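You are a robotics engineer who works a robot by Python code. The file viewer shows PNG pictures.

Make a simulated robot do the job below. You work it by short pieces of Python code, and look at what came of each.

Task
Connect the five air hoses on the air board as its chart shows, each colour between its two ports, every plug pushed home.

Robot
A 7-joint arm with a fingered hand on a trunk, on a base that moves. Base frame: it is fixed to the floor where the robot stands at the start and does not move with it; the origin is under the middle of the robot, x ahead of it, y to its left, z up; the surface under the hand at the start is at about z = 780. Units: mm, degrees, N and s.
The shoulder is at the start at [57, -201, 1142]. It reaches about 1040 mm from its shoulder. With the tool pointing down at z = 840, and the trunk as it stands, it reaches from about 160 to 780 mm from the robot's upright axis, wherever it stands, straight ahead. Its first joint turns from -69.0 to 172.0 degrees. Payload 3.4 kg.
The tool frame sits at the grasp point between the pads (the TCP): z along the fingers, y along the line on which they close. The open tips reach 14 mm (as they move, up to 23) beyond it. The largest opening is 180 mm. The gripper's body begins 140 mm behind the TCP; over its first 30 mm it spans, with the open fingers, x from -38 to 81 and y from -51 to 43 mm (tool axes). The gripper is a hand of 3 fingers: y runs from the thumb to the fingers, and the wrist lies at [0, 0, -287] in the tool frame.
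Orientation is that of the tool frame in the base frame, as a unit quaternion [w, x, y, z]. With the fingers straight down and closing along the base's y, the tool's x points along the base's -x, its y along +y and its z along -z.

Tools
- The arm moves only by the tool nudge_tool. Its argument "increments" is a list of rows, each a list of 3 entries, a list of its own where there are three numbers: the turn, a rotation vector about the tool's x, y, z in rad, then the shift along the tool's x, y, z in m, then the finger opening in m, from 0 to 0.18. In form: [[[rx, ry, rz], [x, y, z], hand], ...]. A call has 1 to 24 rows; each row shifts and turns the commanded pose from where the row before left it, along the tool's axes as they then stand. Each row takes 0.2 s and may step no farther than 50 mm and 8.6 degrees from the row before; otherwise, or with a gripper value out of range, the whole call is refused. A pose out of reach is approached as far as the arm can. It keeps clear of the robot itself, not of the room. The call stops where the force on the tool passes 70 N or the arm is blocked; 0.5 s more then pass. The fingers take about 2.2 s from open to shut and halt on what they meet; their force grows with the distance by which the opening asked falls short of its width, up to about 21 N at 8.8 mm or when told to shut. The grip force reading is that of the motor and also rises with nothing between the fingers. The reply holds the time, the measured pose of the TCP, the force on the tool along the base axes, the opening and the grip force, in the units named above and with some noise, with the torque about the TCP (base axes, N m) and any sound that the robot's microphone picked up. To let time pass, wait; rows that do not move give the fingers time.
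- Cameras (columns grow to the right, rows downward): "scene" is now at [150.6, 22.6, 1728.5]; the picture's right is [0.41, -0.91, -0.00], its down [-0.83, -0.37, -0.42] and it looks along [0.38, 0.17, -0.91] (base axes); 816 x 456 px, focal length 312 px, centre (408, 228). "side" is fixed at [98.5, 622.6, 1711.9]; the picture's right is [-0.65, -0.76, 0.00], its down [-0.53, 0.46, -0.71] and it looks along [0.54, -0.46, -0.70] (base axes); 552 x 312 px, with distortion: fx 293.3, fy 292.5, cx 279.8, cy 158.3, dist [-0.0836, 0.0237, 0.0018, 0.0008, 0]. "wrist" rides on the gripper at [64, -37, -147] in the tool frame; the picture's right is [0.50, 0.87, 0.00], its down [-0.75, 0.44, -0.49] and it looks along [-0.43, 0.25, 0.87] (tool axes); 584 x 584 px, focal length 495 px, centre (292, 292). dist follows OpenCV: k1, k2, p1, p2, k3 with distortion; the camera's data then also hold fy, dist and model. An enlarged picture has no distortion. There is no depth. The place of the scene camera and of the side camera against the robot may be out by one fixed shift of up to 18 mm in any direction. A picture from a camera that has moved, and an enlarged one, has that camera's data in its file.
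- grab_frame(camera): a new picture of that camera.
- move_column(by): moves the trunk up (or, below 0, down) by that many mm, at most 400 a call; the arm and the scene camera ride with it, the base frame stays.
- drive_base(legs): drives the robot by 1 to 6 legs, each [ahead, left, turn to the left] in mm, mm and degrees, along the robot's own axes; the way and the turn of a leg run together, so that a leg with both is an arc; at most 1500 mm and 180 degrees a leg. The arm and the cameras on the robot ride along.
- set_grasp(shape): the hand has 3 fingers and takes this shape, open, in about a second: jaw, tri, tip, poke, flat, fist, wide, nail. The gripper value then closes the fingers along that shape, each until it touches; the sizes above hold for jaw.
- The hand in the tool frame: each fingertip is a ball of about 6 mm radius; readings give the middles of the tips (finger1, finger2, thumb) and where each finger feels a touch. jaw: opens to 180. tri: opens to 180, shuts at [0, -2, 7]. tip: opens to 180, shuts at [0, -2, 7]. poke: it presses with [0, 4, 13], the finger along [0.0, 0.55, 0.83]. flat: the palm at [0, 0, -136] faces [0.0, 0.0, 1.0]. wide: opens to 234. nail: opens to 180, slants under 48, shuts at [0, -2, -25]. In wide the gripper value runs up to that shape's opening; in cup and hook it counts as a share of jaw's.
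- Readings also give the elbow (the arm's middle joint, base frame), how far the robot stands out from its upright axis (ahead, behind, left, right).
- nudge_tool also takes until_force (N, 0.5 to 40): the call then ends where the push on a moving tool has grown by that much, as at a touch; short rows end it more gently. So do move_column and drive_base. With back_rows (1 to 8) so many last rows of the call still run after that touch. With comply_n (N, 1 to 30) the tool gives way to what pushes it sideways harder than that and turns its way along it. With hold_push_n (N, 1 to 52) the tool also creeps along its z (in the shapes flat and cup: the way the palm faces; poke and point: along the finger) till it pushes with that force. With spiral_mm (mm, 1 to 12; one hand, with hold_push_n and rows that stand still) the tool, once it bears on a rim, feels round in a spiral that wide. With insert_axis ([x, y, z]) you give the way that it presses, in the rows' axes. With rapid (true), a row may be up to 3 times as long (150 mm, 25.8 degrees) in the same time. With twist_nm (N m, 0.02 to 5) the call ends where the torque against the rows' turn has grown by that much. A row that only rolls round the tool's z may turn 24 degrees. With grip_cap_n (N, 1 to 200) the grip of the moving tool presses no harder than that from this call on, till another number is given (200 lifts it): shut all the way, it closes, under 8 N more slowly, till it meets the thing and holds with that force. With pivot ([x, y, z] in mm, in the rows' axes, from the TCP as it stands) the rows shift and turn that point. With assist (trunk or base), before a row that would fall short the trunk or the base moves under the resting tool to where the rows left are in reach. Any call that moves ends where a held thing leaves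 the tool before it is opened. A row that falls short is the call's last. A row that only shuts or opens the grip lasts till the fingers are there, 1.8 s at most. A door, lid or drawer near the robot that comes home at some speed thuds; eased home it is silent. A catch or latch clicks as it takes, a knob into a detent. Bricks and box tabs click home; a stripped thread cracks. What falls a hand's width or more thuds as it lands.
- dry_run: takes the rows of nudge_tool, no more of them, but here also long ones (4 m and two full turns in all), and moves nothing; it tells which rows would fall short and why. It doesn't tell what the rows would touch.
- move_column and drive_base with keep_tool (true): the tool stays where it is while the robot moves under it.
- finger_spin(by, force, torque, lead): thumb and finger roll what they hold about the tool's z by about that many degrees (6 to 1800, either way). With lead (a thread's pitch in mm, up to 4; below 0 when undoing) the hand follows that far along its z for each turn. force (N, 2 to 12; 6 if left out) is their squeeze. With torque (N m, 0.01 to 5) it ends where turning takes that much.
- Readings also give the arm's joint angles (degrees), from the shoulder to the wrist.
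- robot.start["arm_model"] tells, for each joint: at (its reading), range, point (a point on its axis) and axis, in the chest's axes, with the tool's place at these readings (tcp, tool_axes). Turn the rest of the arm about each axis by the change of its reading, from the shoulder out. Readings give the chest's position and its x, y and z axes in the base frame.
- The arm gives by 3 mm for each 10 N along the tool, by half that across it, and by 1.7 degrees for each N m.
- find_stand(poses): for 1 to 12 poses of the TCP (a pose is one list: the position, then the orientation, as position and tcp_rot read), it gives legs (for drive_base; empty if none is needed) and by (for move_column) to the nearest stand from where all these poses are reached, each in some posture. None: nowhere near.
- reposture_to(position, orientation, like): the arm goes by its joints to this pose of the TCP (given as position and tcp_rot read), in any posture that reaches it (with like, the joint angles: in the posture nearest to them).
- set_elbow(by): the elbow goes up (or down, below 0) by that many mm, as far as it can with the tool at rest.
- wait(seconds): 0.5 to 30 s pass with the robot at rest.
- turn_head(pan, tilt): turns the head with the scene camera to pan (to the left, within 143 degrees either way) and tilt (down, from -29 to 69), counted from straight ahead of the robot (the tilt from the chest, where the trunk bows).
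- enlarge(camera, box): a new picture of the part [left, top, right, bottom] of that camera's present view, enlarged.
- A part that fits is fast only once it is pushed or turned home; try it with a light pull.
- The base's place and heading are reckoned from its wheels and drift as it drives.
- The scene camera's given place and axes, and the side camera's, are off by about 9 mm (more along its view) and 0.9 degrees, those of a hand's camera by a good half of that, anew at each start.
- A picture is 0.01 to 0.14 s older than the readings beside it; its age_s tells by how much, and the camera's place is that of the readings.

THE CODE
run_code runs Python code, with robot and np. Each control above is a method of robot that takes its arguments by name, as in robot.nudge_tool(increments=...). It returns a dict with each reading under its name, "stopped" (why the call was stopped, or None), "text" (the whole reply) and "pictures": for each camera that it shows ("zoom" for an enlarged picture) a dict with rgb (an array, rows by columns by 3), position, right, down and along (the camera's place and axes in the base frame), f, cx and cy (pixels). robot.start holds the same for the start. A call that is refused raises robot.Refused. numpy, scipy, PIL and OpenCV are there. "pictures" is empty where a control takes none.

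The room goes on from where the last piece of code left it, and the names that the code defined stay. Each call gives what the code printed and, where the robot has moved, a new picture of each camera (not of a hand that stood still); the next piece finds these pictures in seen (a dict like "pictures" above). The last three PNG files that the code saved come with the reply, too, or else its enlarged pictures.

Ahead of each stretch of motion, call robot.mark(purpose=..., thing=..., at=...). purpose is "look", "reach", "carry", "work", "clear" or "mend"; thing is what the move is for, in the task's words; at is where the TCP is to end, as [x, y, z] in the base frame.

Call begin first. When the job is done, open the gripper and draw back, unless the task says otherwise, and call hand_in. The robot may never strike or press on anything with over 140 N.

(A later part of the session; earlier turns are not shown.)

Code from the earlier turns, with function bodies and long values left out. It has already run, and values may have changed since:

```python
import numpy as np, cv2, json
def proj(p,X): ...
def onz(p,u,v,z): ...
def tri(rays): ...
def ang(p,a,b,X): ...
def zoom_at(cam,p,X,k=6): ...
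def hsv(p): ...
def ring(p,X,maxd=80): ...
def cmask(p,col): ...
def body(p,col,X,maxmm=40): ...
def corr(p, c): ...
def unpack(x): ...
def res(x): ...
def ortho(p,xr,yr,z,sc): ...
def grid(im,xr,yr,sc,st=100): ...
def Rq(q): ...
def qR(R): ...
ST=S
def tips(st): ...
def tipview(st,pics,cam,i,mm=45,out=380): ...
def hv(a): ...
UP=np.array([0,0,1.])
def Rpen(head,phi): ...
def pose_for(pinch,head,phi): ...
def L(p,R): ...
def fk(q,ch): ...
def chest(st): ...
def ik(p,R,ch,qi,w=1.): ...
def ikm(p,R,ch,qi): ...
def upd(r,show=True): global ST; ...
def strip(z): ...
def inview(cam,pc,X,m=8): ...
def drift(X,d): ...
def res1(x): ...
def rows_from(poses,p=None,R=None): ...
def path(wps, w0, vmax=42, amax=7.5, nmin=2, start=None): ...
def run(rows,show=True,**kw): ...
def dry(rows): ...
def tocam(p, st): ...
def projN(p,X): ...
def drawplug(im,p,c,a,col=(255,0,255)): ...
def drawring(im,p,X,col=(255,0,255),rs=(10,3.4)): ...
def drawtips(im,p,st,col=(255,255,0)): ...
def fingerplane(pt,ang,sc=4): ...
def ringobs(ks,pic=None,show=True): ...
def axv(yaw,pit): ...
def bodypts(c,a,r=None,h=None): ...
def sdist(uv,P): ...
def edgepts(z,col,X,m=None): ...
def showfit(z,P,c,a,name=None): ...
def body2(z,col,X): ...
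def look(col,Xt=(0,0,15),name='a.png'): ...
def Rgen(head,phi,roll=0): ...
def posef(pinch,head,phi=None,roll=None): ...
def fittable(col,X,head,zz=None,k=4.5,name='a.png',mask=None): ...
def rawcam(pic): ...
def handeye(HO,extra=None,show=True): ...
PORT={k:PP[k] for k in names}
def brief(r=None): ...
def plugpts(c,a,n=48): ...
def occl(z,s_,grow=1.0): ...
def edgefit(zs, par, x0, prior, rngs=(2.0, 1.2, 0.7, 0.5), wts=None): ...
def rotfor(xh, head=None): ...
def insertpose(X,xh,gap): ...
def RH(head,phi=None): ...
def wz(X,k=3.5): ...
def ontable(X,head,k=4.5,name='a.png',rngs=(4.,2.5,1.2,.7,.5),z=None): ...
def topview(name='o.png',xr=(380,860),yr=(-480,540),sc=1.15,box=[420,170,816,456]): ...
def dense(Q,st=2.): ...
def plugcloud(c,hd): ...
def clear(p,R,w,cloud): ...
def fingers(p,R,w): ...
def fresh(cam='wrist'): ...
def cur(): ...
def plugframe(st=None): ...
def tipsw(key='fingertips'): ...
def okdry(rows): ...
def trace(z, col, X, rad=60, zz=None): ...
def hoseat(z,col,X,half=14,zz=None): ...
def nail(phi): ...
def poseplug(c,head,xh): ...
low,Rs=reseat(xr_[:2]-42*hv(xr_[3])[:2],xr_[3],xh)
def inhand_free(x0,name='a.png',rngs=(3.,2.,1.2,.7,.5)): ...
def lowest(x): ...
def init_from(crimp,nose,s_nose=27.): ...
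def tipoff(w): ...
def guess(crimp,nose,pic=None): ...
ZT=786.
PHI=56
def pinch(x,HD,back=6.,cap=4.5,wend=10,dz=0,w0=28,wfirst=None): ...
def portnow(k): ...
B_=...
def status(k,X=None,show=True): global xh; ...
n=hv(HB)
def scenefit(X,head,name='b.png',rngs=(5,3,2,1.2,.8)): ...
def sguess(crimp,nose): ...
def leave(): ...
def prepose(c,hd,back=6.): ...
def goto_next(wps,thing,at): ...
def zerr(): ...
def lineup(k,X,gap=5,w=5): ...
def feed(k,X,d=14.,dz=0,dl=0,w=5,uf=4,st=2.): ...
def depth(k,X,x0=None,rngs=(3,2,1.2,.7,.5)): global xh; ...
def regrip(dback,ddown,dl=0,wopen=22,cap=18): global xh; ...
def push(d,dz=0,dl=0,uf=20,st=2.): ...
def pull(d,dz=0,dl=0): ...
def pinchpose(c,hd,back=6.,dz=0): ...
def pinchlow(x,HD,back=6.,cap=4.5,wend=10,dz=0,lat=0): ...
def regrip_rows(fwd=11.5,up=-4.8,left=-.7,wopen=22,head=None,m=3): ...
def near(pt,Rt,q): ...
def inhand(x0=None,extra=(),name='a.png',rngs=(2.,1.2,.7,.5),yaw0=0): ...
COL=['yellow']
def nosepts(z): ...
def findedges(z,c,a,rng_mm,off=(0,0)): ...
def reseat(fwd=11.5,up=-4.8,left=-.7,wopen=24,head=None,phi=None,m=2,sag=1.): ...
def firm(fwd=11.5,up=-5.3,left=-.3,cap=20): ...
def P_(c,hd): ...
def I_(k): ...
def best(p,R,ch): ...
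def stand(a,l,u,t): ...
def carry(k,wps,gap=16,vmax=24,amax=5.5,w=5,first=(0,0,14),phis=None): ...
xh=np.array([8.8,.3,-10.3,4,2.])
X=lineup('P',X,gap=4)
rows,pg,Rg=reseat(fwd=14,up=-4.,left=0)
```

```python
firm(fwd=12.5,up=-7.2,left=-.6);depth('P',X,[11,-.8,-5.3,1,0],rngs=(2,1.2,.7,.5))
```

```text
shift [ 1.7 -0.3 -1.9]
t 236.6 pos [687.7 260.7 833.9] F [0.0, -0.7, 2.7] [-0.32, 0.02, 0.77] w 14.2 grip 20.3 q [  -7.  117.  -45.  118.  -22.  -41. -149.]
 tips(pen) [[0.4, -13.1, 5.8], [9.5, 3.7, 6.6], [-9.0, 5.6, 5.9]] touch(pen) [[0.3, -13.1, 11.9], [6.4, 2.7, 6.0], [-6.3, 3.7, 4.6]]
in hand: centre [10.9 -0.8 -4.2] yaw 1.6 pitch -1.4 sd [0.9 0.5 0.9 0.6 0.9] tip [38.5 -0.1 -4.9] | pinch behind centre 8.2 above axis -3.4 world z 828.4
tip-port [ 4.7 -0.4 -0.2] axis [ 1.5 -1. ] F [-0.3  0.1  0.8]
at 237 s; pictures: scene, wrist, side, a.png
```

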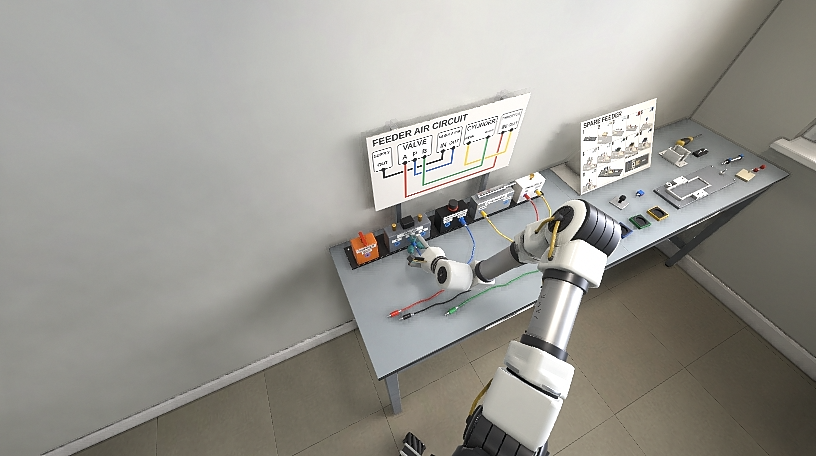

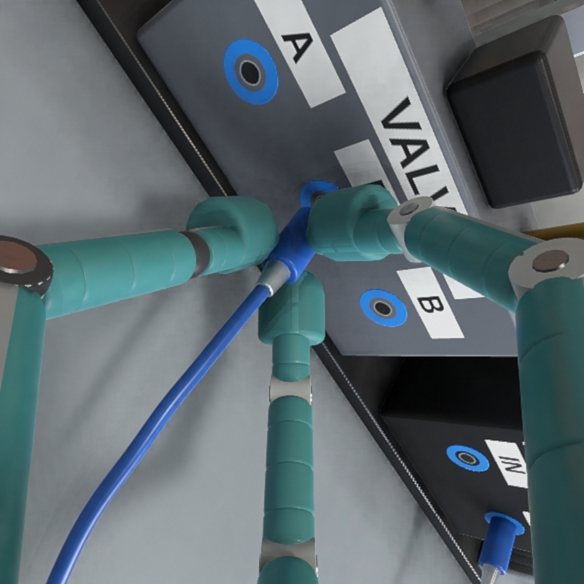

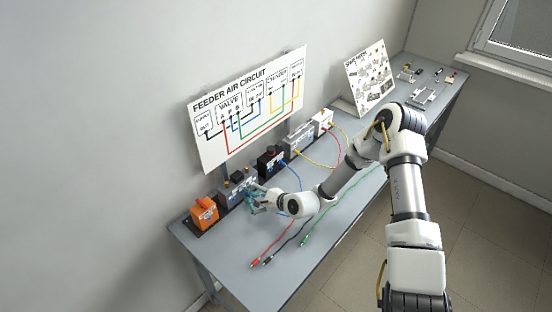

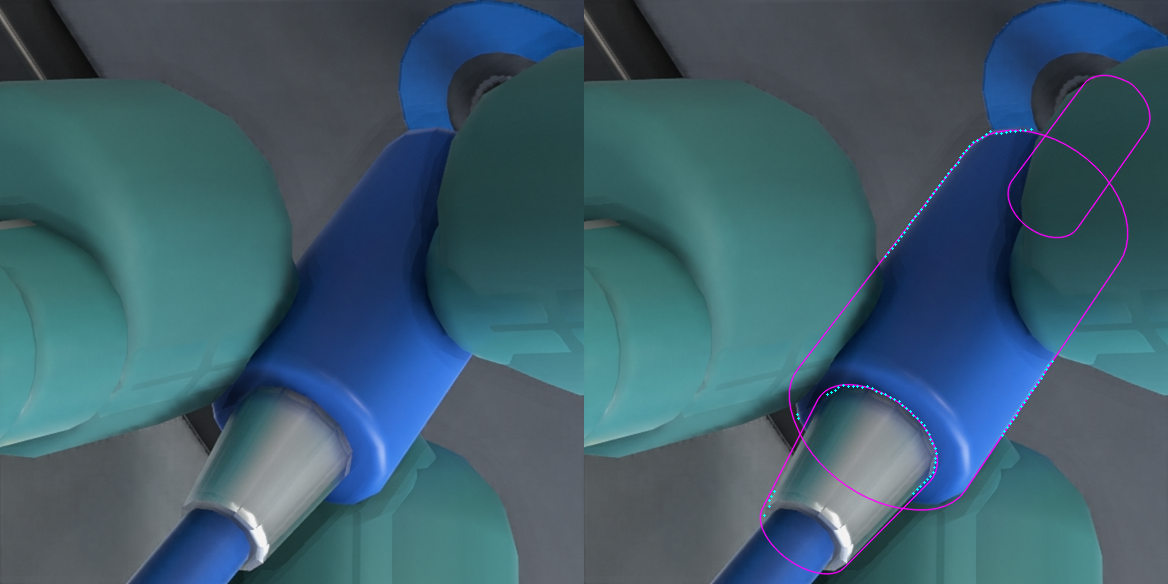

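```python
def home(k,X,d=19.5,dz=.3,dl=.5):
    push(d,dz=dz,dl=dl,uf=26);snap='snap' in ST['text'];F=-(np.array(ST['contact_force'])@n)
    depth(k,X,[8.5,-.7,-5.4,0,-1],rngs=(1.5,1.,.7,.5))
    if snap:pull(.56*F+3.3,dz=1.)
    return snap
print(home('P',X))
topview(xr=(400,800),yr=(-400,480),sc=1.35,box=[340,180,600,340])
```

```text
t 239.2 pos [699.8 263.7 835.3] F [-14.6, -2.4, 6.9]  w 15.7 grip 20.2 q [  -9.  116.  -42.  116.  -21.  -39. -150.]
 tips(pen) [[2.3, -13.0, 5.2], [9.1, 6.6, 5.9], [-9.0, 5.6, 5.9]] touch(pen) [[1.1, -10.9, 11.0], [5.6, 4.1, 5.5], [-5.5, 4.5, 4.9]]
 >> heard: snap
moved [13.6  1.3  1.4]
in hand: centre [ 8.9 -1.  -5. ] yaw -0.9 pitch -1.5 sd [0.9 0.5 0.9 0.6 0.8] tip [36.5 -1.5 -5.8] | pinch behind centre 7.4 above axis -3.5 world z 829.0
tip-port [16.3 -0.5  0.3] axis [-0.9 -1.2] F [-14.8  -0.5   6.9]
t 240.7 pos [697.9 262.5 833.1] F [5.2, -0.4, 2.6] [4.64, 0.08, 2.8] w 14.4 grip 20.1 q [  -8.  117.  -43.  117.  -22.  -40. -150.]
 tips(pen) [[-1.5, -14.2, 6.2], [9.1, 3.8, 5.7], [-9.0, 5.6, 5.9]] touch(pen) [[-0.6, -12.1, 10.8], [6.8, 2.1, 5.2], [-6.4, 3.8, 4.9]]
moved [-3.3 -1.6 -1.4] F [ 4.6 -0.5  2.8]
True
at 241 s; pictures: scene, wrist, side, a.png, o.png
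```

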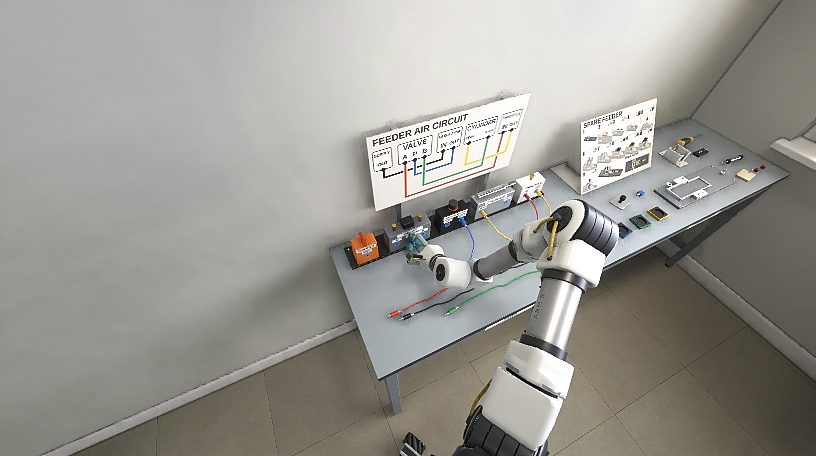

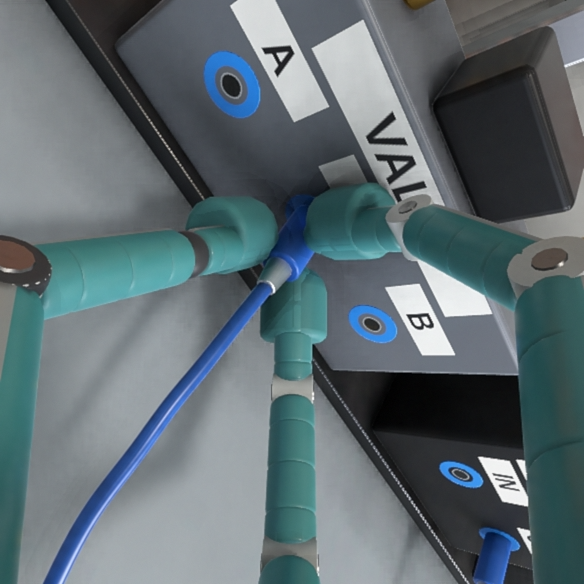

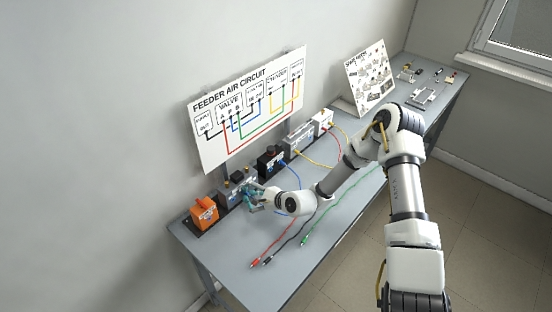

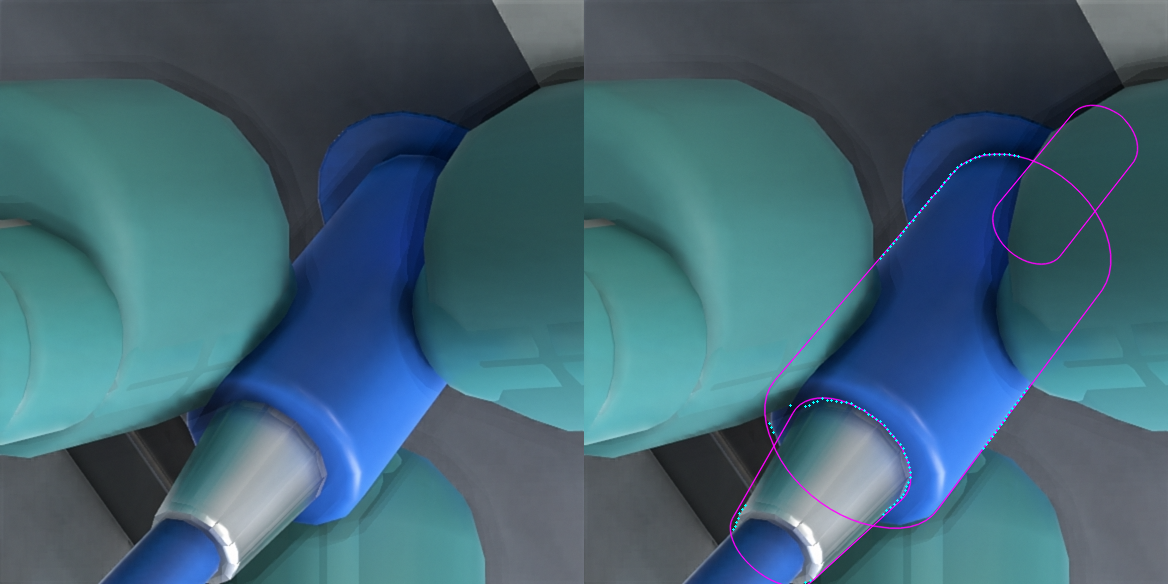

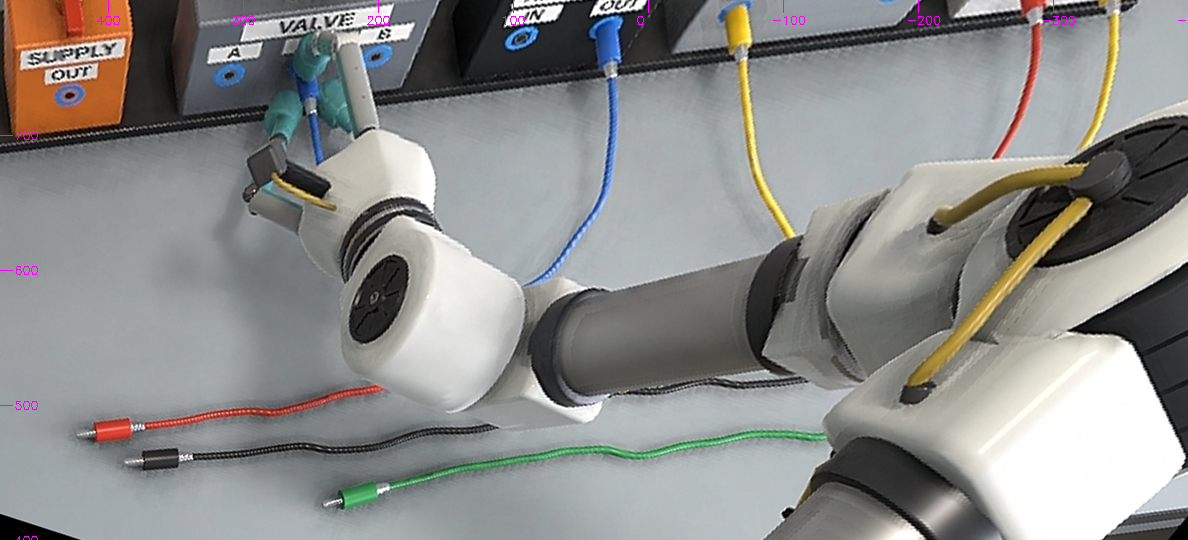

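```python
xr_=scenefit(np.array([481.,397]),95,name='b.png');xk=scenefit(np.array([460.,362]),91,name='c.png')
def padpts(p,R,w):
    out=[]
    for f in fingers(p,R,w):
        d=(f[1]-f[0]);L=np.linalg.norm(d);d/=L
        out.append([(f[0]+s*d,r) for s,r in [(0,6.3),(4,8),(8,10),(14,10.5),(20,10.5),(26,8),(34,7),(L,8)]]+[(f[1]+(f[2]-f[1])*u,8.5) for u in (.25,.5,.75,1)])
    return out
def plugsph(x):
    c=np.r_[x[:2],ZT];a=hv(x[3]);return [(c+s*a,r) for s,r in [(25,3),(21,3),(17,3),(11,7.5),(5,7),(0,7),(-5,7),(-11,7.5),(-17,4.5),(-22,3.5)]]
def gap_(pads,sp):return [min(np.linalg.norm(a-b)-r-q for a,r in f for b,q in sp) for f in pads]
for h0 in (55,62,70,78):
  for s in (5,9):
    for w in (30,):
        th=np.r_[xr_[:2],0]+s*hv(xr_[3])+15*hv(xr_[3]+90);c=th-(6+w/2)*.866*hv(h0+90)
        p0,R0_=pinchpose(c,h0,0,dz=5.5);pd=padpts(p0,R0_,w)
        print(h0,s,w,'black',np.round(gap_(pd,plugsph(xk)),1),'red',np.round(gap_(pd,plugsph(xr_)),1))
```

```text
on bench [480.8 397.1 786.   96.9] sd [0.2 0.2 0.4 0.5]
on bench [459.3 361.9 786.   94.6] sd [0.2 0.2 0.4 0.5]
55 5 30 black [37.5 17.7 -2.2] red [18.3 -0.4  3.5]
55 9 30 black [38.7 17.8  1. ] red [17.9 -1.9  3.3]
62 5 30 black [38.3 22.1 -3.6] red [17.9  1.7  3.3]
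62 9 30 black [39.7 21.9 -0.6] red [17.8  0.4  3.1]
70 5 30 black [39.  25.8 -5.2] red [17.6  3.3  3.1]
70 9 30 black [40.7 26.  -2.5] red [17.8  2.   3. ]
78 5 30 black [39.6 29.4 -6.5] red [17.5  4.9  2.9]
78 9 30 black [41.5 30.  -4.2] red [18.1  4.3  2.8]
at 241 s; pictures: b.png, c.png
```

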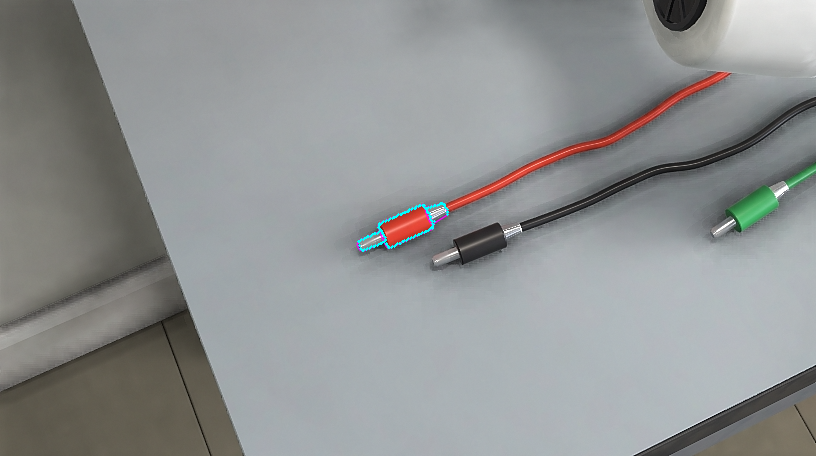

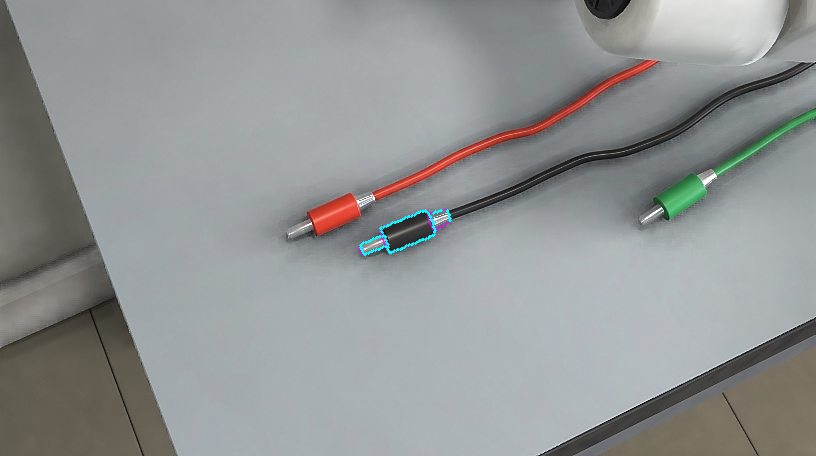

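```python
def thumbpose(th,h,phi,w):
    R=RH(h,phi);return th-R@np.array([0,-(6+w/2),7.]),R
for phi in (25,35):
  for h0 in (70,85,97):
    for s in (4,9):
        w=28;res=[]
        for d in (0,10,20,30):
            th=np.r_[xr_[:2],791]+s*hv(xr_[3])+(15-d)*hv(xr_[3]+90);p0,R0_=thumbpose(th,h0,phi,w);pd=padpts(p0,R0_,w)
            res.append(min(gap_(pd,plugsph(xk))))
            if d==0:red=np.round(gap_(pd,plugsph(xr_)),1);low=min(a[2]-r for f in pd for a,r in f)
        print(phi,h0,s,'black',np.round(res,1),'red',red,'low %.1f'%low)
```

```text
25 70 4 black [ 0.3  3.1  7.8 14.8] red [9.9 2.9 2.5] low 784.7
25 70 9 black [ 4.1  5.6  9.6 15.8] red [12.3  2.7  2.1] low 784.7
25 85 4 black [-0.5  2.8  8.4 13.6] red [10.   6.3  2.5] low 784.7
25 85 9 black [ 2.1  4.2  9.4 15.3] red [11.2  6.3  2.1] low 784.7
25 97 4 black [-0.8  3.4  9.3 15.1] red [9.6 7.  2.5] low 784.7
25 97 9 black [ 1.1  4.3 10.4 15.9] red [11.8  6.6  2.1] low 784.7
35 70 4 black [-0.8  0.6  5.3  9.6] red [12.2  2.9  2.5] low 784.2
35 70 9 black [ 2.3  2.8  7.  11. ] red [14.   2.1  2.1] low 784.2
35 85 4 black [-2.2  0.6  5.3  9.1] red [13.1  6.3  2.5] low 784.2
35 85 9 black [ 0.2  1.5  7.  10.5] red [14.4  6.3  2.1] low 784.2
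35 97 4 black [-2.6  1.3  6.2 11.7] red [13.3  7.   2.5] low 784.2
35 97 9 black [-0.9  2.   6.7 12.1] red [14.6  6.6  2.1] low 784.2
at 241 s; pictures: none, as the robot has not moved
```

```python
def sweep_poses(x,s=9,phi0=28,h0=85,D=46,h1=None,zt=791.,lat0=15.5):
    h1=x[3]-14 if h1 is None else h1;rt=-hv(x[3]+90);a=hv(x[3]);th0=np.r_[x[:2],zt]+s*a-lat0*rt;out=[]
    out.append(thumbpose(th0+9*UP,h0,phi0,28)+(28,));out.append(thumbpose(th0+2*UP+.5*rt,h0,phi0,28)+(28,))
    for d,ph,ds,w in [(.13,phi0,0,28),(.3,phi0+2,-1,27),(.5,phi0+8,-4,26),(.7,phi0+15,-8,25),(.87,PHI-6,-12,24),(1,PHI,-15,24)]:
        out.append(thumbpose(th0+d*D*rt+ds*a,h0+(h1-h0)*d,ph,w)+(w,))
    return out
sw=sweep_poses(xr_)
print([round(min(gap_(padpts(*q),plugsph(xk))),1) for q in sw],[round(min(a[2]-r for f in padpts(*q) for a,r in f),1) for q in sw])
pre,Rg=sw[0][0]+16*UP-4*hv(85),sw[0][1]
lv=leave();r1=rows_from(lv)
for ph in (0,12,22):
    wps=[(np.array([640.,280,872]),RH(22,PHI+ph*.6),28),(np.array([560.,335,880]),RH(58,PHI+ph),28),(np.array([497.,382,860]),RH(84,PHI-12),28),(pre,Rg,28)]
    r2=path(wps,28,start=lv[-1][:2]);r3=rows_from(sw[1::3],pre,Rg)
    print(ph,len(r1+r2),robot.dry_run(increments=(r1+r2+r3)[:24])['text'][:200])
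```

```text
[np.float64(9.0), np.float64(3.2), np.float64(2.4), np.float64(3.8), np.float64(5.4), np.float64(5.7), np.float64(9.2), np.float64(10.0)] [np.float64(793.7), np.float64(786.7), np.float64(784.7), np.float64(784.7), np.float64(784.1), np.float64(783.4), np.float64(782.6), np.float64(781.9)]
0 16 every row is in reach
fingertips at the last pose, as now bent (base frame): [[526.0, 405.0, 811.0], [535.0, 395.0, 798.0], [517.0, 395.0, 796.0]]
12 17 every row is in reach
fingertips at the last pose, as now bent (base frame): [[526.0, 405.0, 811.0], [535.0, 395.0, 798.0], [517.0, 396.0, 796.0]]
22 19 every row is in reach
fingertips at the last pose, as now bent (base frame): [[526.0, 405.0, 811.0], [535.0, 395.0, 798.0], [517.0, 396.0, 796.0]]
at 241 s; pictures: scene, wrist, side
```

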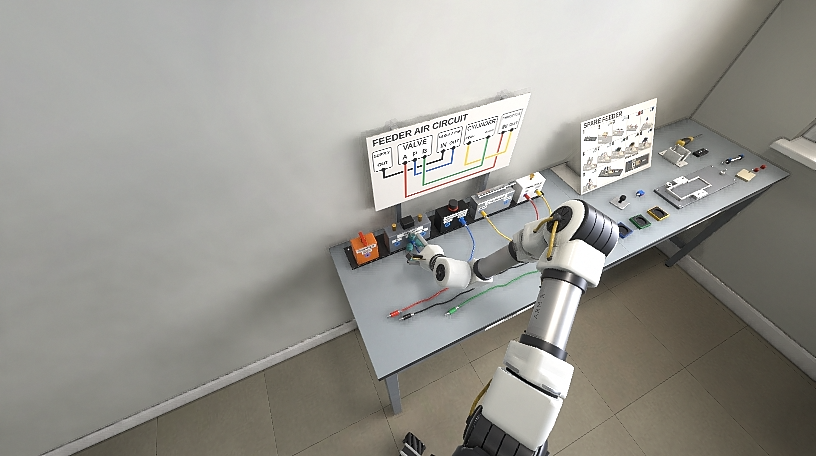

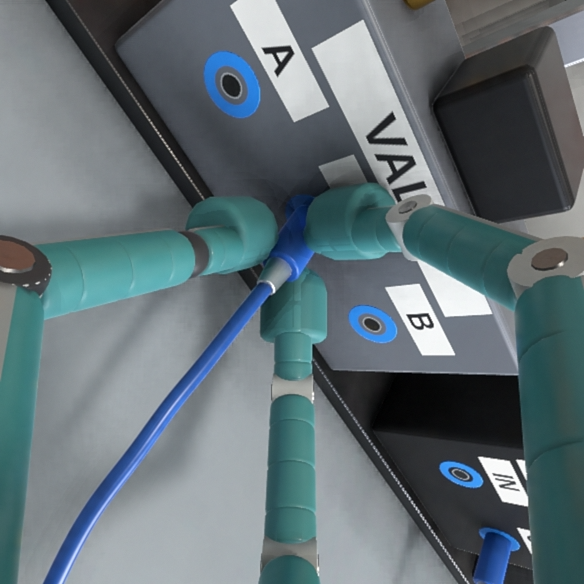

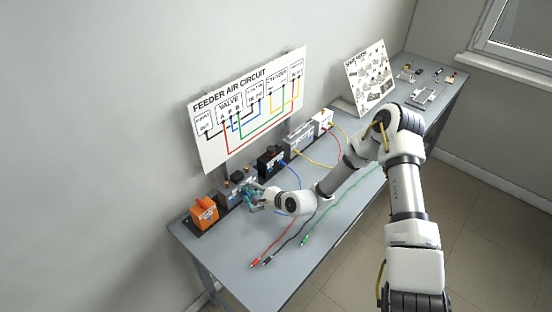

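```python
COL[0]='red';ph=8
wps=[(np.array([640.,280,872]),RH(22,PHI+ph*.6),28),(np.array([560.,335,880]),RH(58,PHI+ph),28),(np.array([497.,382,860]),RH(84,PHI-12),28),(pre,Rg,28)]
r2=path(wps,28,start=lv[-1][:2])
r3=rows_from(sw[1::3]+[(np.array([565.,400,850]),RH(62),5),(np.array([625.,365,880]),RH(33,PHI+6),5),I_('A')+(5,)],pre,Rg)
print(len(r1+r2+r3))
if okdry(r1+r2+r3):
    goto_next(wps,('blue hose plug in VALVE P','red hose, loose plug'),[525,395,796])
    xy=ontable(xr_[:3],xr_[3],rngs=(6,4,2.5,1.2,.7,.5));print(zerr(),cur()[0]-pre)
```

```text
23
t 246.6 pos [480.6 406.7 828.2] F [-0.3, 1.5, 0.2]  w 28.2 grip 0.1 q [ -19.  147.  -22.  119. -153.  -24.  -51.]
 tips(pen) [[0.6, -20.2, 8.1], [17.5, 9.4, 6.8], [-18.1, 10.6, 6.8]] touch(pen) []
on bench [483.8 396.7 785.6  97.3] sd [0.1 0.1 0.4 0.2]
0.13087331848799977 [-1.4  2.9  1.1]
at 247 s; pictures: scene, wrist, side, a.png
```

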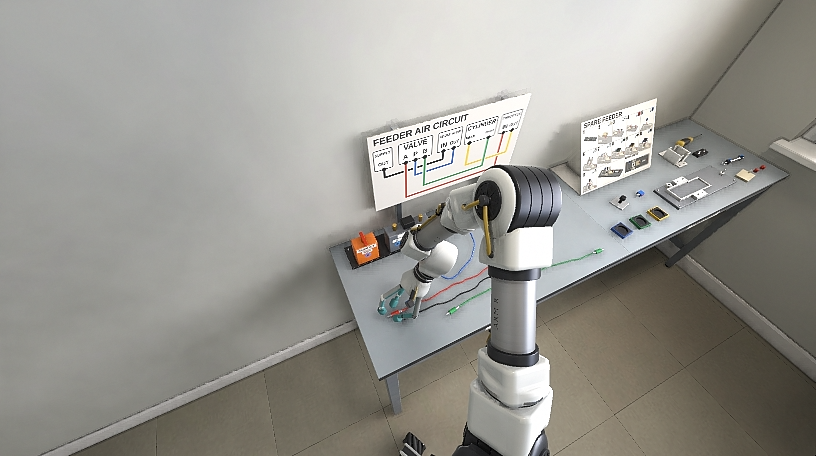

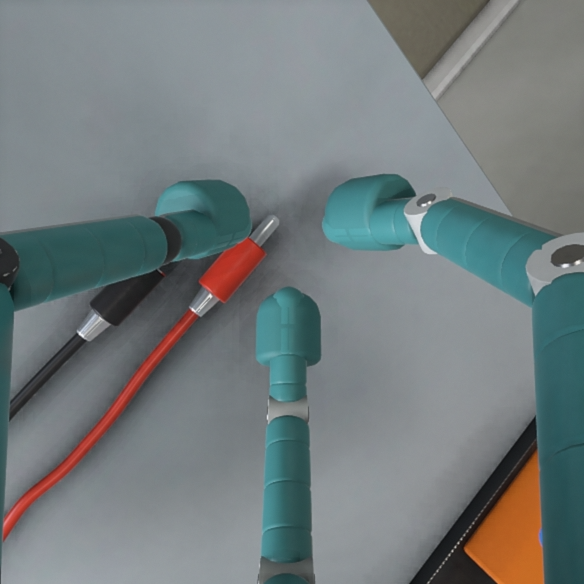

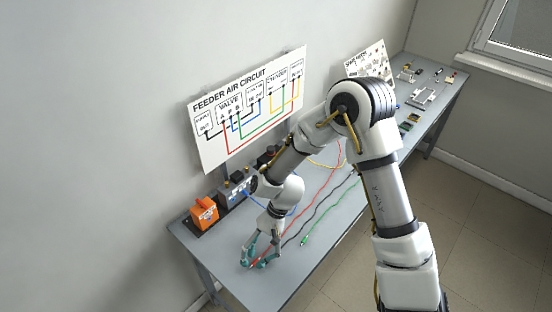

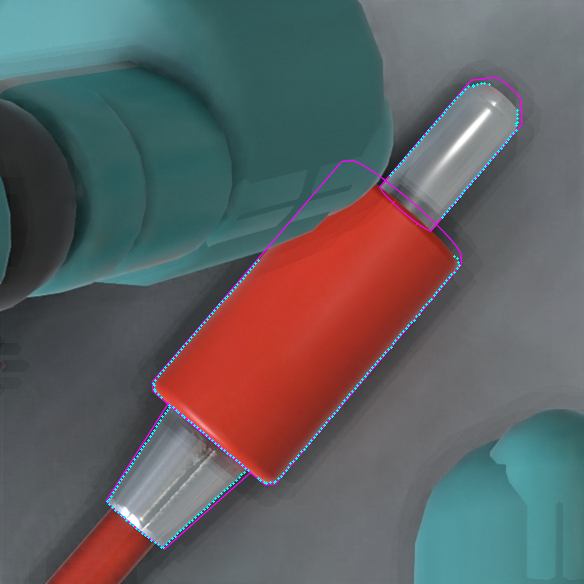

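```python
sw=sweep_poses(xy,s=8,zt=791.3)
rows=rows_from(sw);print([round(np.degrees(np.linalg.norm(r[0])),1) for r in rows])
rows=path(sw,28,vmax=10,amax=6);print(len(rows))
if okdry(rows):
    run(rows,False);brief();print(tipsw())
    th=tipsw()[2];g=th+11*hv(xy[3]-104)+6*hv(xy[3]-14)
    xy2=ontable(g,xy[3]-14,rngs=(8,6,4,2.5,1.2,.7,.5))
```

```text
[np.float64(0.9), np.float64(0.0), np.float64(0.2), np.float64(2.0), np.float64(6.0), np.float64(7.0), np.float64(7.0), np.float64(6.0)]
9
t 248.8 pos [529.5 388.6 803.8] F [-0.1, 0.6, -0.2]  w 23.2 grip 0.1 q [ -18.  119.  -28.  100. -144.  -43.  -76.]
 tips(pen) [[0.8, -18.5, 7.4], [15.7, 9.0, 6.8], [-15.6, 9.7, 6.5]] touch(pen) []
[[531.9 404.9 813.5]
 [544.9 387.3 791.2]
 [513.7 390.3 790.8]]
on bench [525.9 390.2 785.3  82.8] sd [0.2 0.3 0.3 0.2]
at 249 s; pictures: scene, wrist, side, a.png
```

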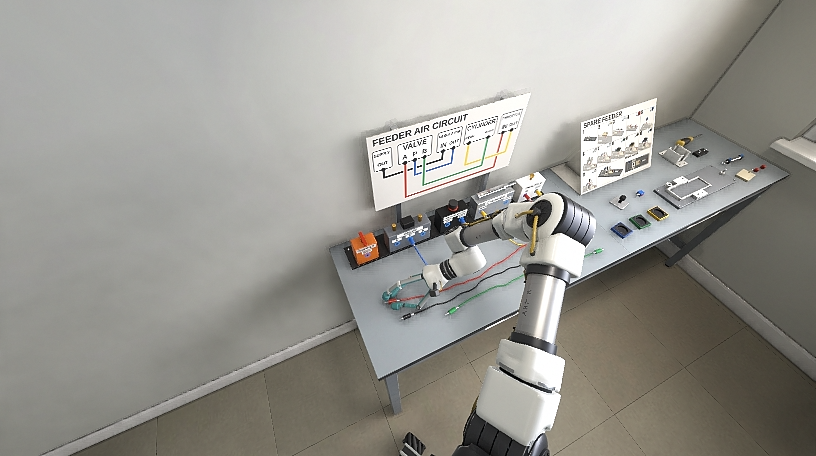

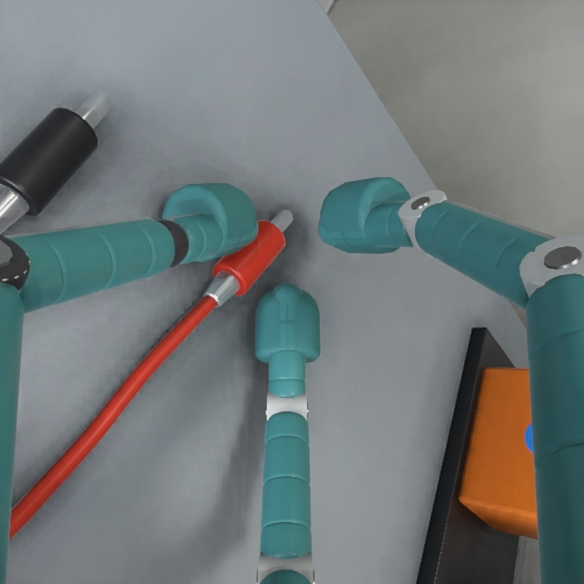

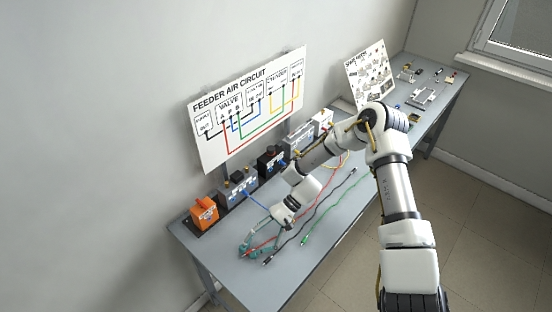

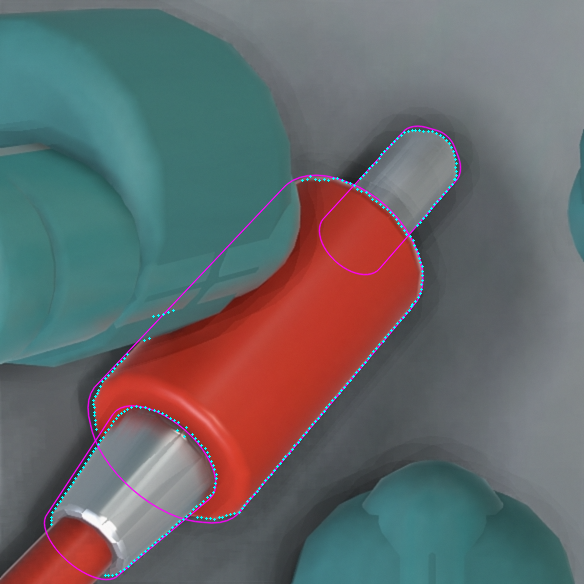

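```python
def pinchlow(x,HD,back=6.,cap=4.5,wend=10,dz=0,lat=0):
    pg,Rg=pinchpose(np.r_[x[:2],0]+lat*hv(HD+90),HD,back,dz)
    rows=rows_from([(pg+3*UP+1.5*hv(HD),Rg,24),(pg+.9*UP,Rg,24),(pg-.2*UP,Rg,21),(pg-.5*UP,Rg,19),(pg-.6*UP,Rg,wend),(pg-.6*UP,Rg,wend),(pg-.6*UP,Rg,wend)])
    run(rows,False,grip_cap_n=cap);brief()
    print('aim',pg-.6*UP,'at',cur()[0],'tips z',tipsw()[:,2])
pinchlow(xy2,xy2[3],back=6.5,dz=-1.2-zerr(),lat=-.5)
xh=inhand(yaw0=0,rngs=(3,2,1.2,.7,.5))
```

```text
t 251.0 pos [527.3 382.2 797.2] F [0.1, -1.2, 1.2] [-0.31, -0.28, 0.61] w 12.5 grip 3.3 q [ -18.  118.  -29.  100. -144.  -43.  -78.]
 tips(pen) [[0.1, -6.8, 5.1], [11.3, 5.0, 8.5], [-11.4, 6.4, 7.2]] touch(pen) [[1.3, -2.3, 8.6], [7.7, 4.5, 7.5], [-7.5, 6.6, 8.8]]
aim [525.4 381.9 794.8] at [525.7 382.7 795.6] tips z [798.4 786.7 786.3]
in hand: centre [  8.6  -0.6 -10.6] yaw 3.7 pitch -1.9 sd [1.  0.5 1.1 0.4 0.8] tip [ 36.1   1.2 -11.5] | pinch behind centre 5.3 above axis 1.3 world z 785.1
at 251 s; pictures: scene, wrist, side, a.png
```

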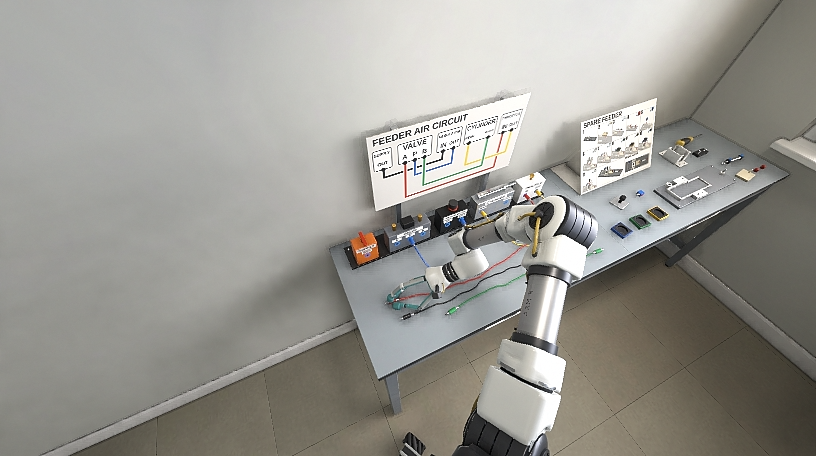

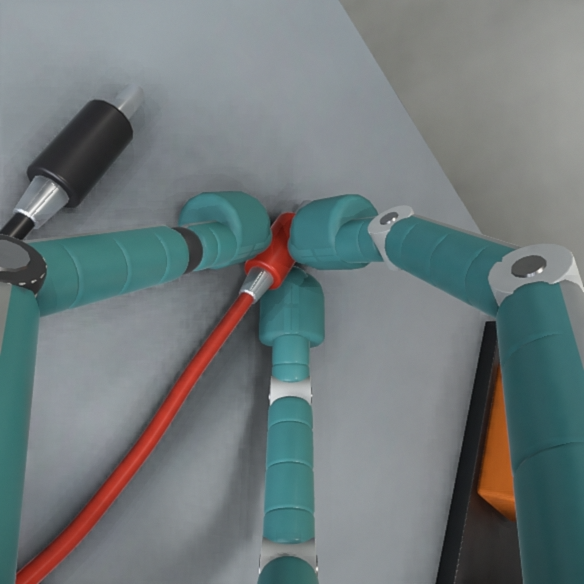

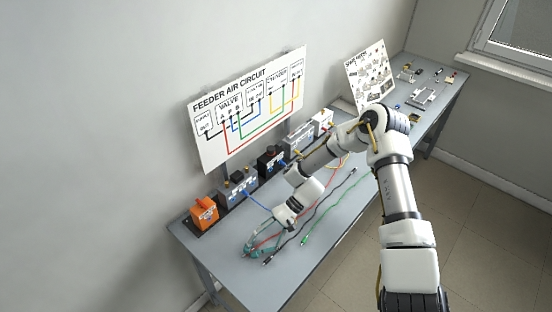

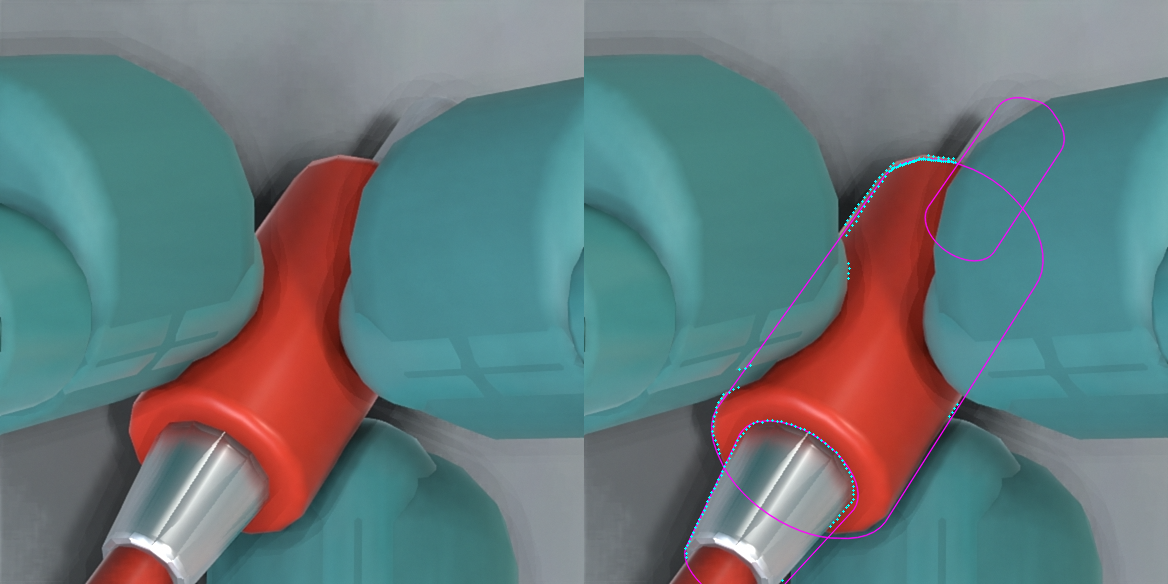

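```python
xh=np.array([8.8,-.6,-10.8,3.5,1.])
robot.mark(purpose='carry',thing='red hose, loose plug',at=[float(a) for a in insertpose(PORT['A'],xh,14)[0]])
if carry('A',[((552,390,838),68),((612,372,884),40,4),((660,328,880),12,2)],gap=14):
    X=status('A')
    topview(xr=(400,800),yr=(-400,480),sc=1.35,box=[340,180,600,340])
```

```text
16
t 254.8 pos [665.3 313.2 839.2] F [0.3, -0.6, -0.9]  w 10.8 grip 2.9 q [ -19.  124.  -33.  126.  -11.  -51. -149.]
 tips(pen) [[-0.6, -7.5, 6.0], [10.5, 5.6, 8.0], [-11.4, 6.4, 7.2]] touch(pen) [[-0.1, -3.1, 8.9], [6.4, 5.2, 8.0], [-7.5, 6.5, 7.6]]
in hand: centre [  9.2   0.  -11.2] yaw 4.2 pitch 0.7 sd [0.9 0.5 1.  0.5 0.8] tip [ 36.7   2.  -10.8] | pinch behind centre 6.2 above axis 2.1 world z 828.6
A left,up,radius [0.71, 2.18, 10.42] inl 0.87 D 201
tip-port(fwd,left,up) [-12.3   2.1  -1.1] (seen) axis [ 1.1 -0.1] F(fwd,left,up) [ 0.2 -0.6 -0.9]
at 255 s; pictures: scene, wrist, side, a.png, o.png
```

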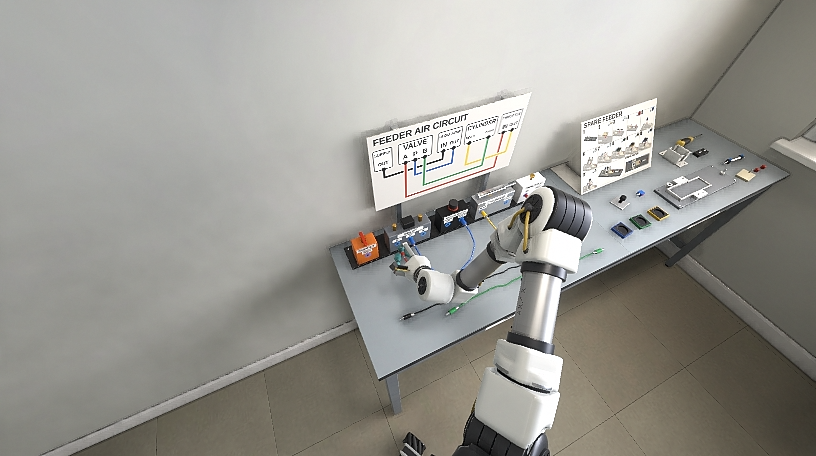

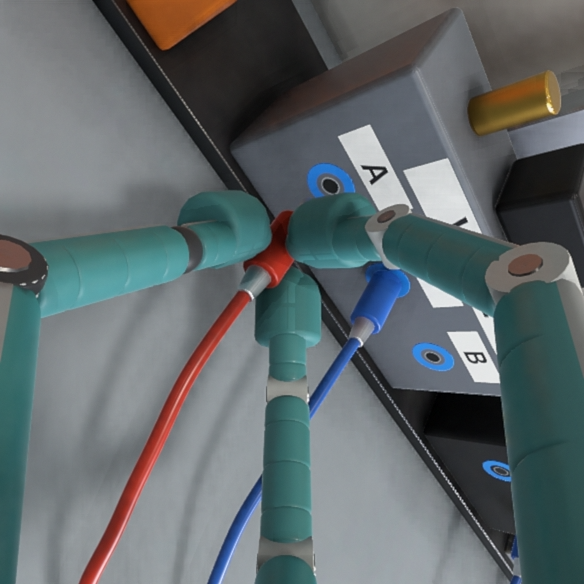

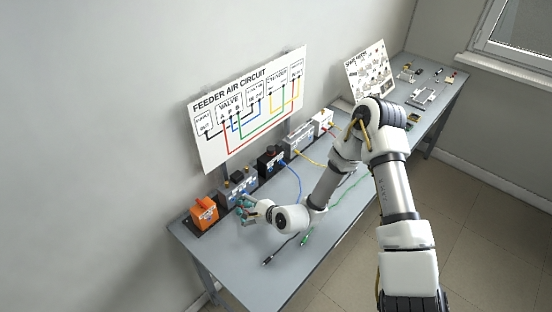

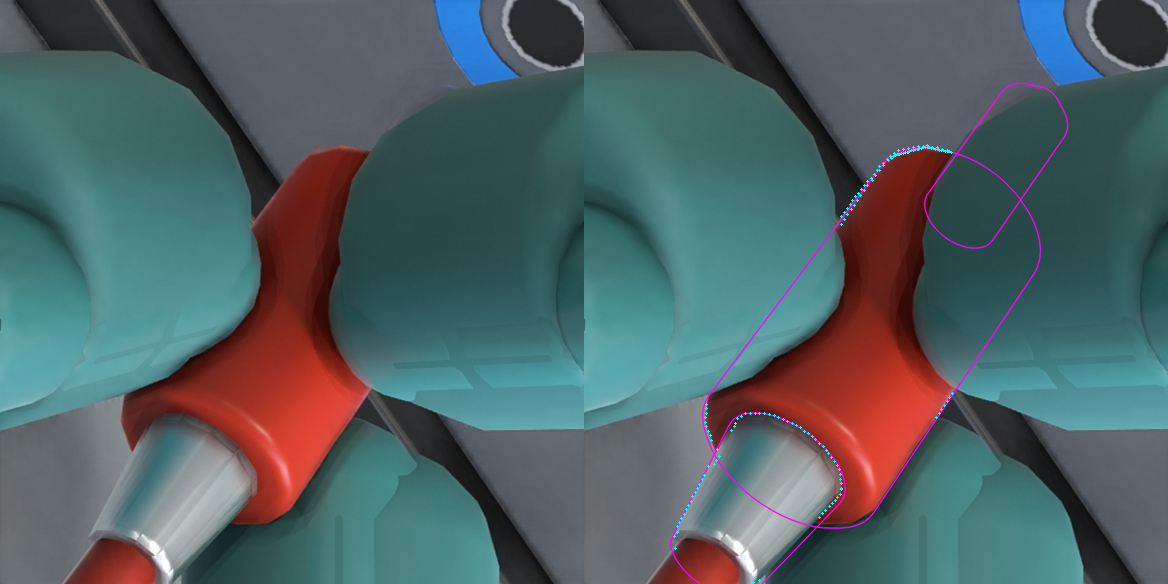

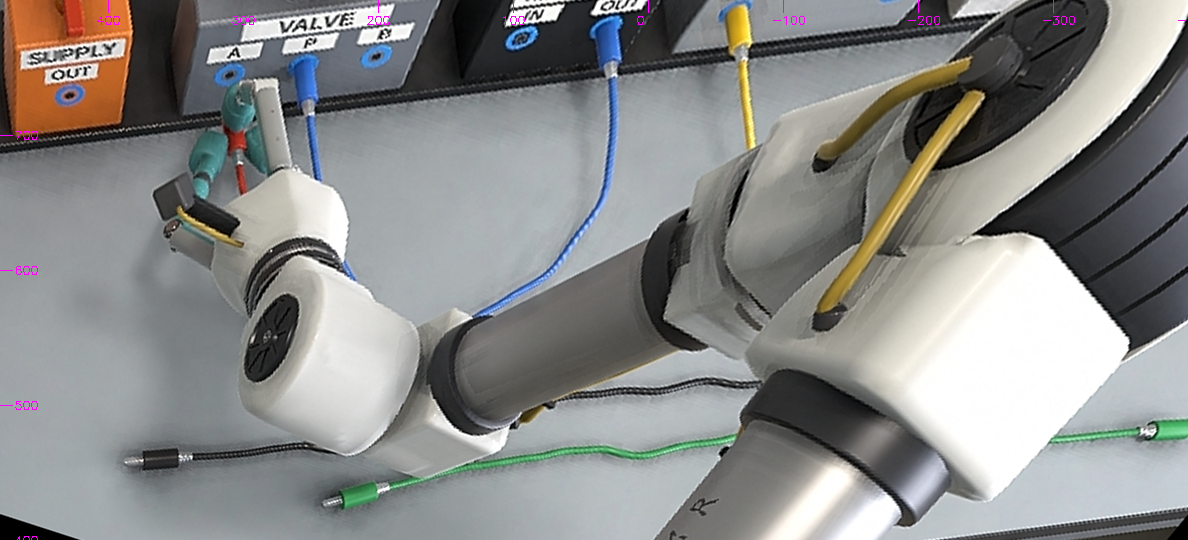

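```python
robot.mark(purpose='work',thing='red hose plug into VALVE A',at=[float(a) for a in insertpose(X,xh,-14)[0]])
X=lineup('A',X,gap=4)
```

```text
t 255.7 pos [672.5 313.1 840.6] F [-0.4, 1.2, 1.3]  w 10.8 grip 3.1 q [ -20.  124.  -31.  126.   -9.  -51. -149.]
 tips(pen) [[-0.6, -7.5, 6.0], [10.5, 5.6, 8.0], [-11.4, 6.4, 7.2]] touch(pen) [[-0.2, -3.5, 8.9], [6.3, 3.9, 8.2], [-7.4, 7.3, 7.6]]
in hand: centre [  9.3   0.  -11.2] yaw 4.3 pitch 0.8 sd [0.9 0.5 1.  0.4 0.8] tip [ 36.8   2.1 -10.8] | pinch behind centre 6.2 above axis 2.1 world z 828.4
A left,up,radius [-0.17, 1.58, 10.49] inl 0.91 D 195
tip-port(fwd,left,up) [-4.6  0.7 -1.2] (seen) axis [ 0.1 -0.1] F(fwd,left,up) [-0.2  1.2  1.3]
at 256 s; pictures: scene, wrist, side, a.png
```

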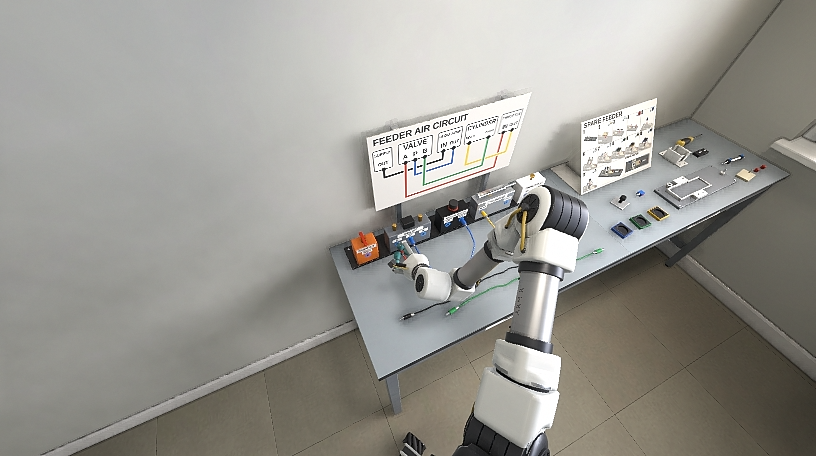

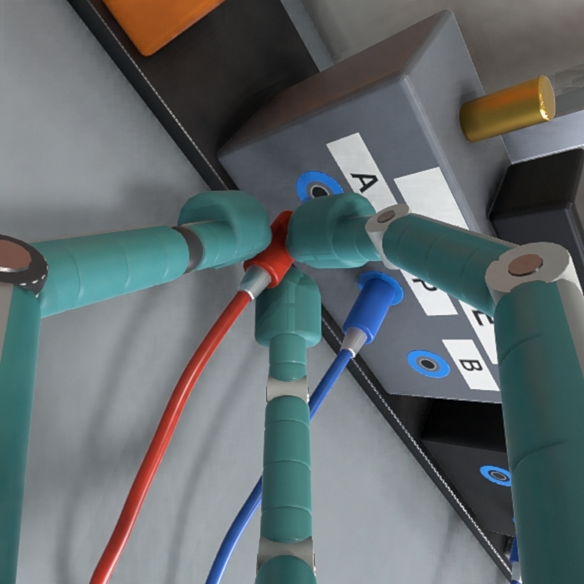

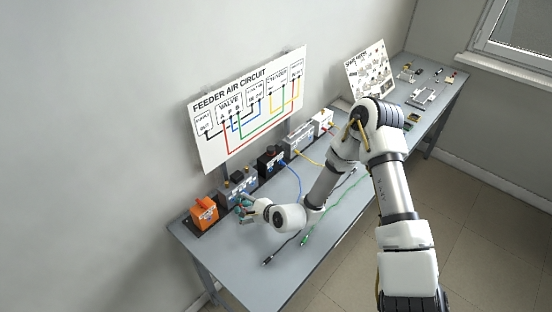

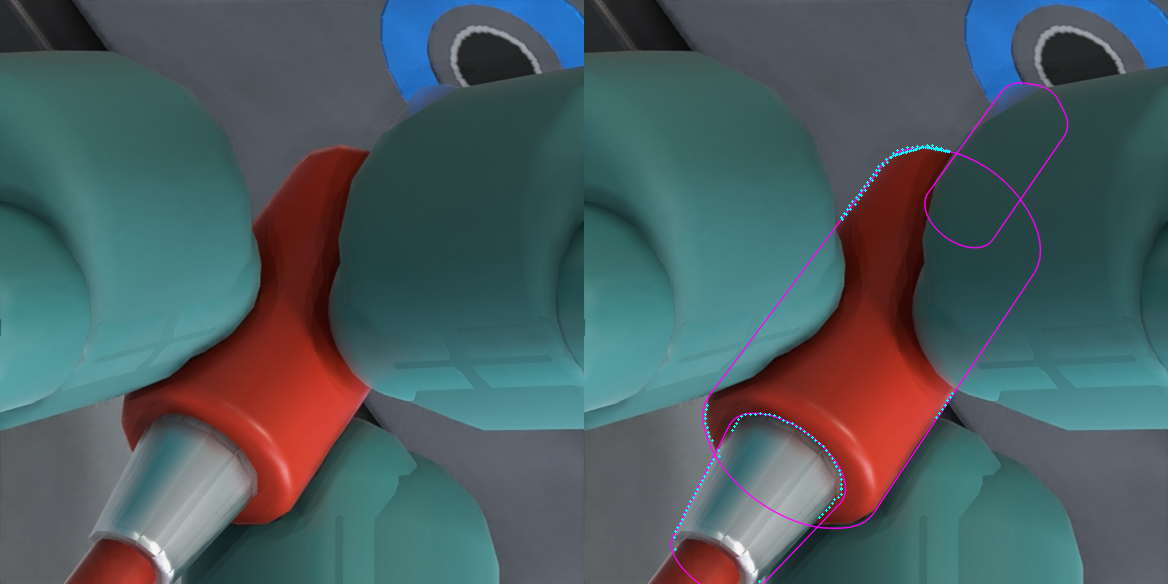

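```python
feed('A',X,13.5,dz=1.,dl=-.6,uf=5.5,st=2);depth('A',X,xh-[1.5,0,0,0,0],rngs=(2,1.2,.7,.5))
```

```text
t 257.7 pos [684.7 312.6 841.1] F [-3.0, -0.1, -1.0]  w 11.2 grip 2.8 q [ -21.  124.  -30.  124.   -8.  -49. -149.]
 tips(pen) [[-0.4, -6.3, 5.2], [10.5, 6.3, 7.8], [-12.6, 6.6, 7.9]] touch(pen) [[0.2, -1.9, 8.1], [6.2, 5.7, 7.3], [-7.6, 6.8, 8.2]]
moved [12.4 -1.2  1.1]
in hand: centre [  7.7   0.3 -10.8] yaw 3.3 pitch -2.7 sd [1.1 0.5 1.2 0.4 0.8] tip [ 35.2   1.9 -12.1] | pinch behind centre 4.8 above axis 0.9 world z 829.9
tip-port [ 6.2 -0.5 -1.4] axis [-0.9 -3.6] F [-3.   0.3 -1. ]
at 258 s; pictures: scene, wrist, side, a.png
```

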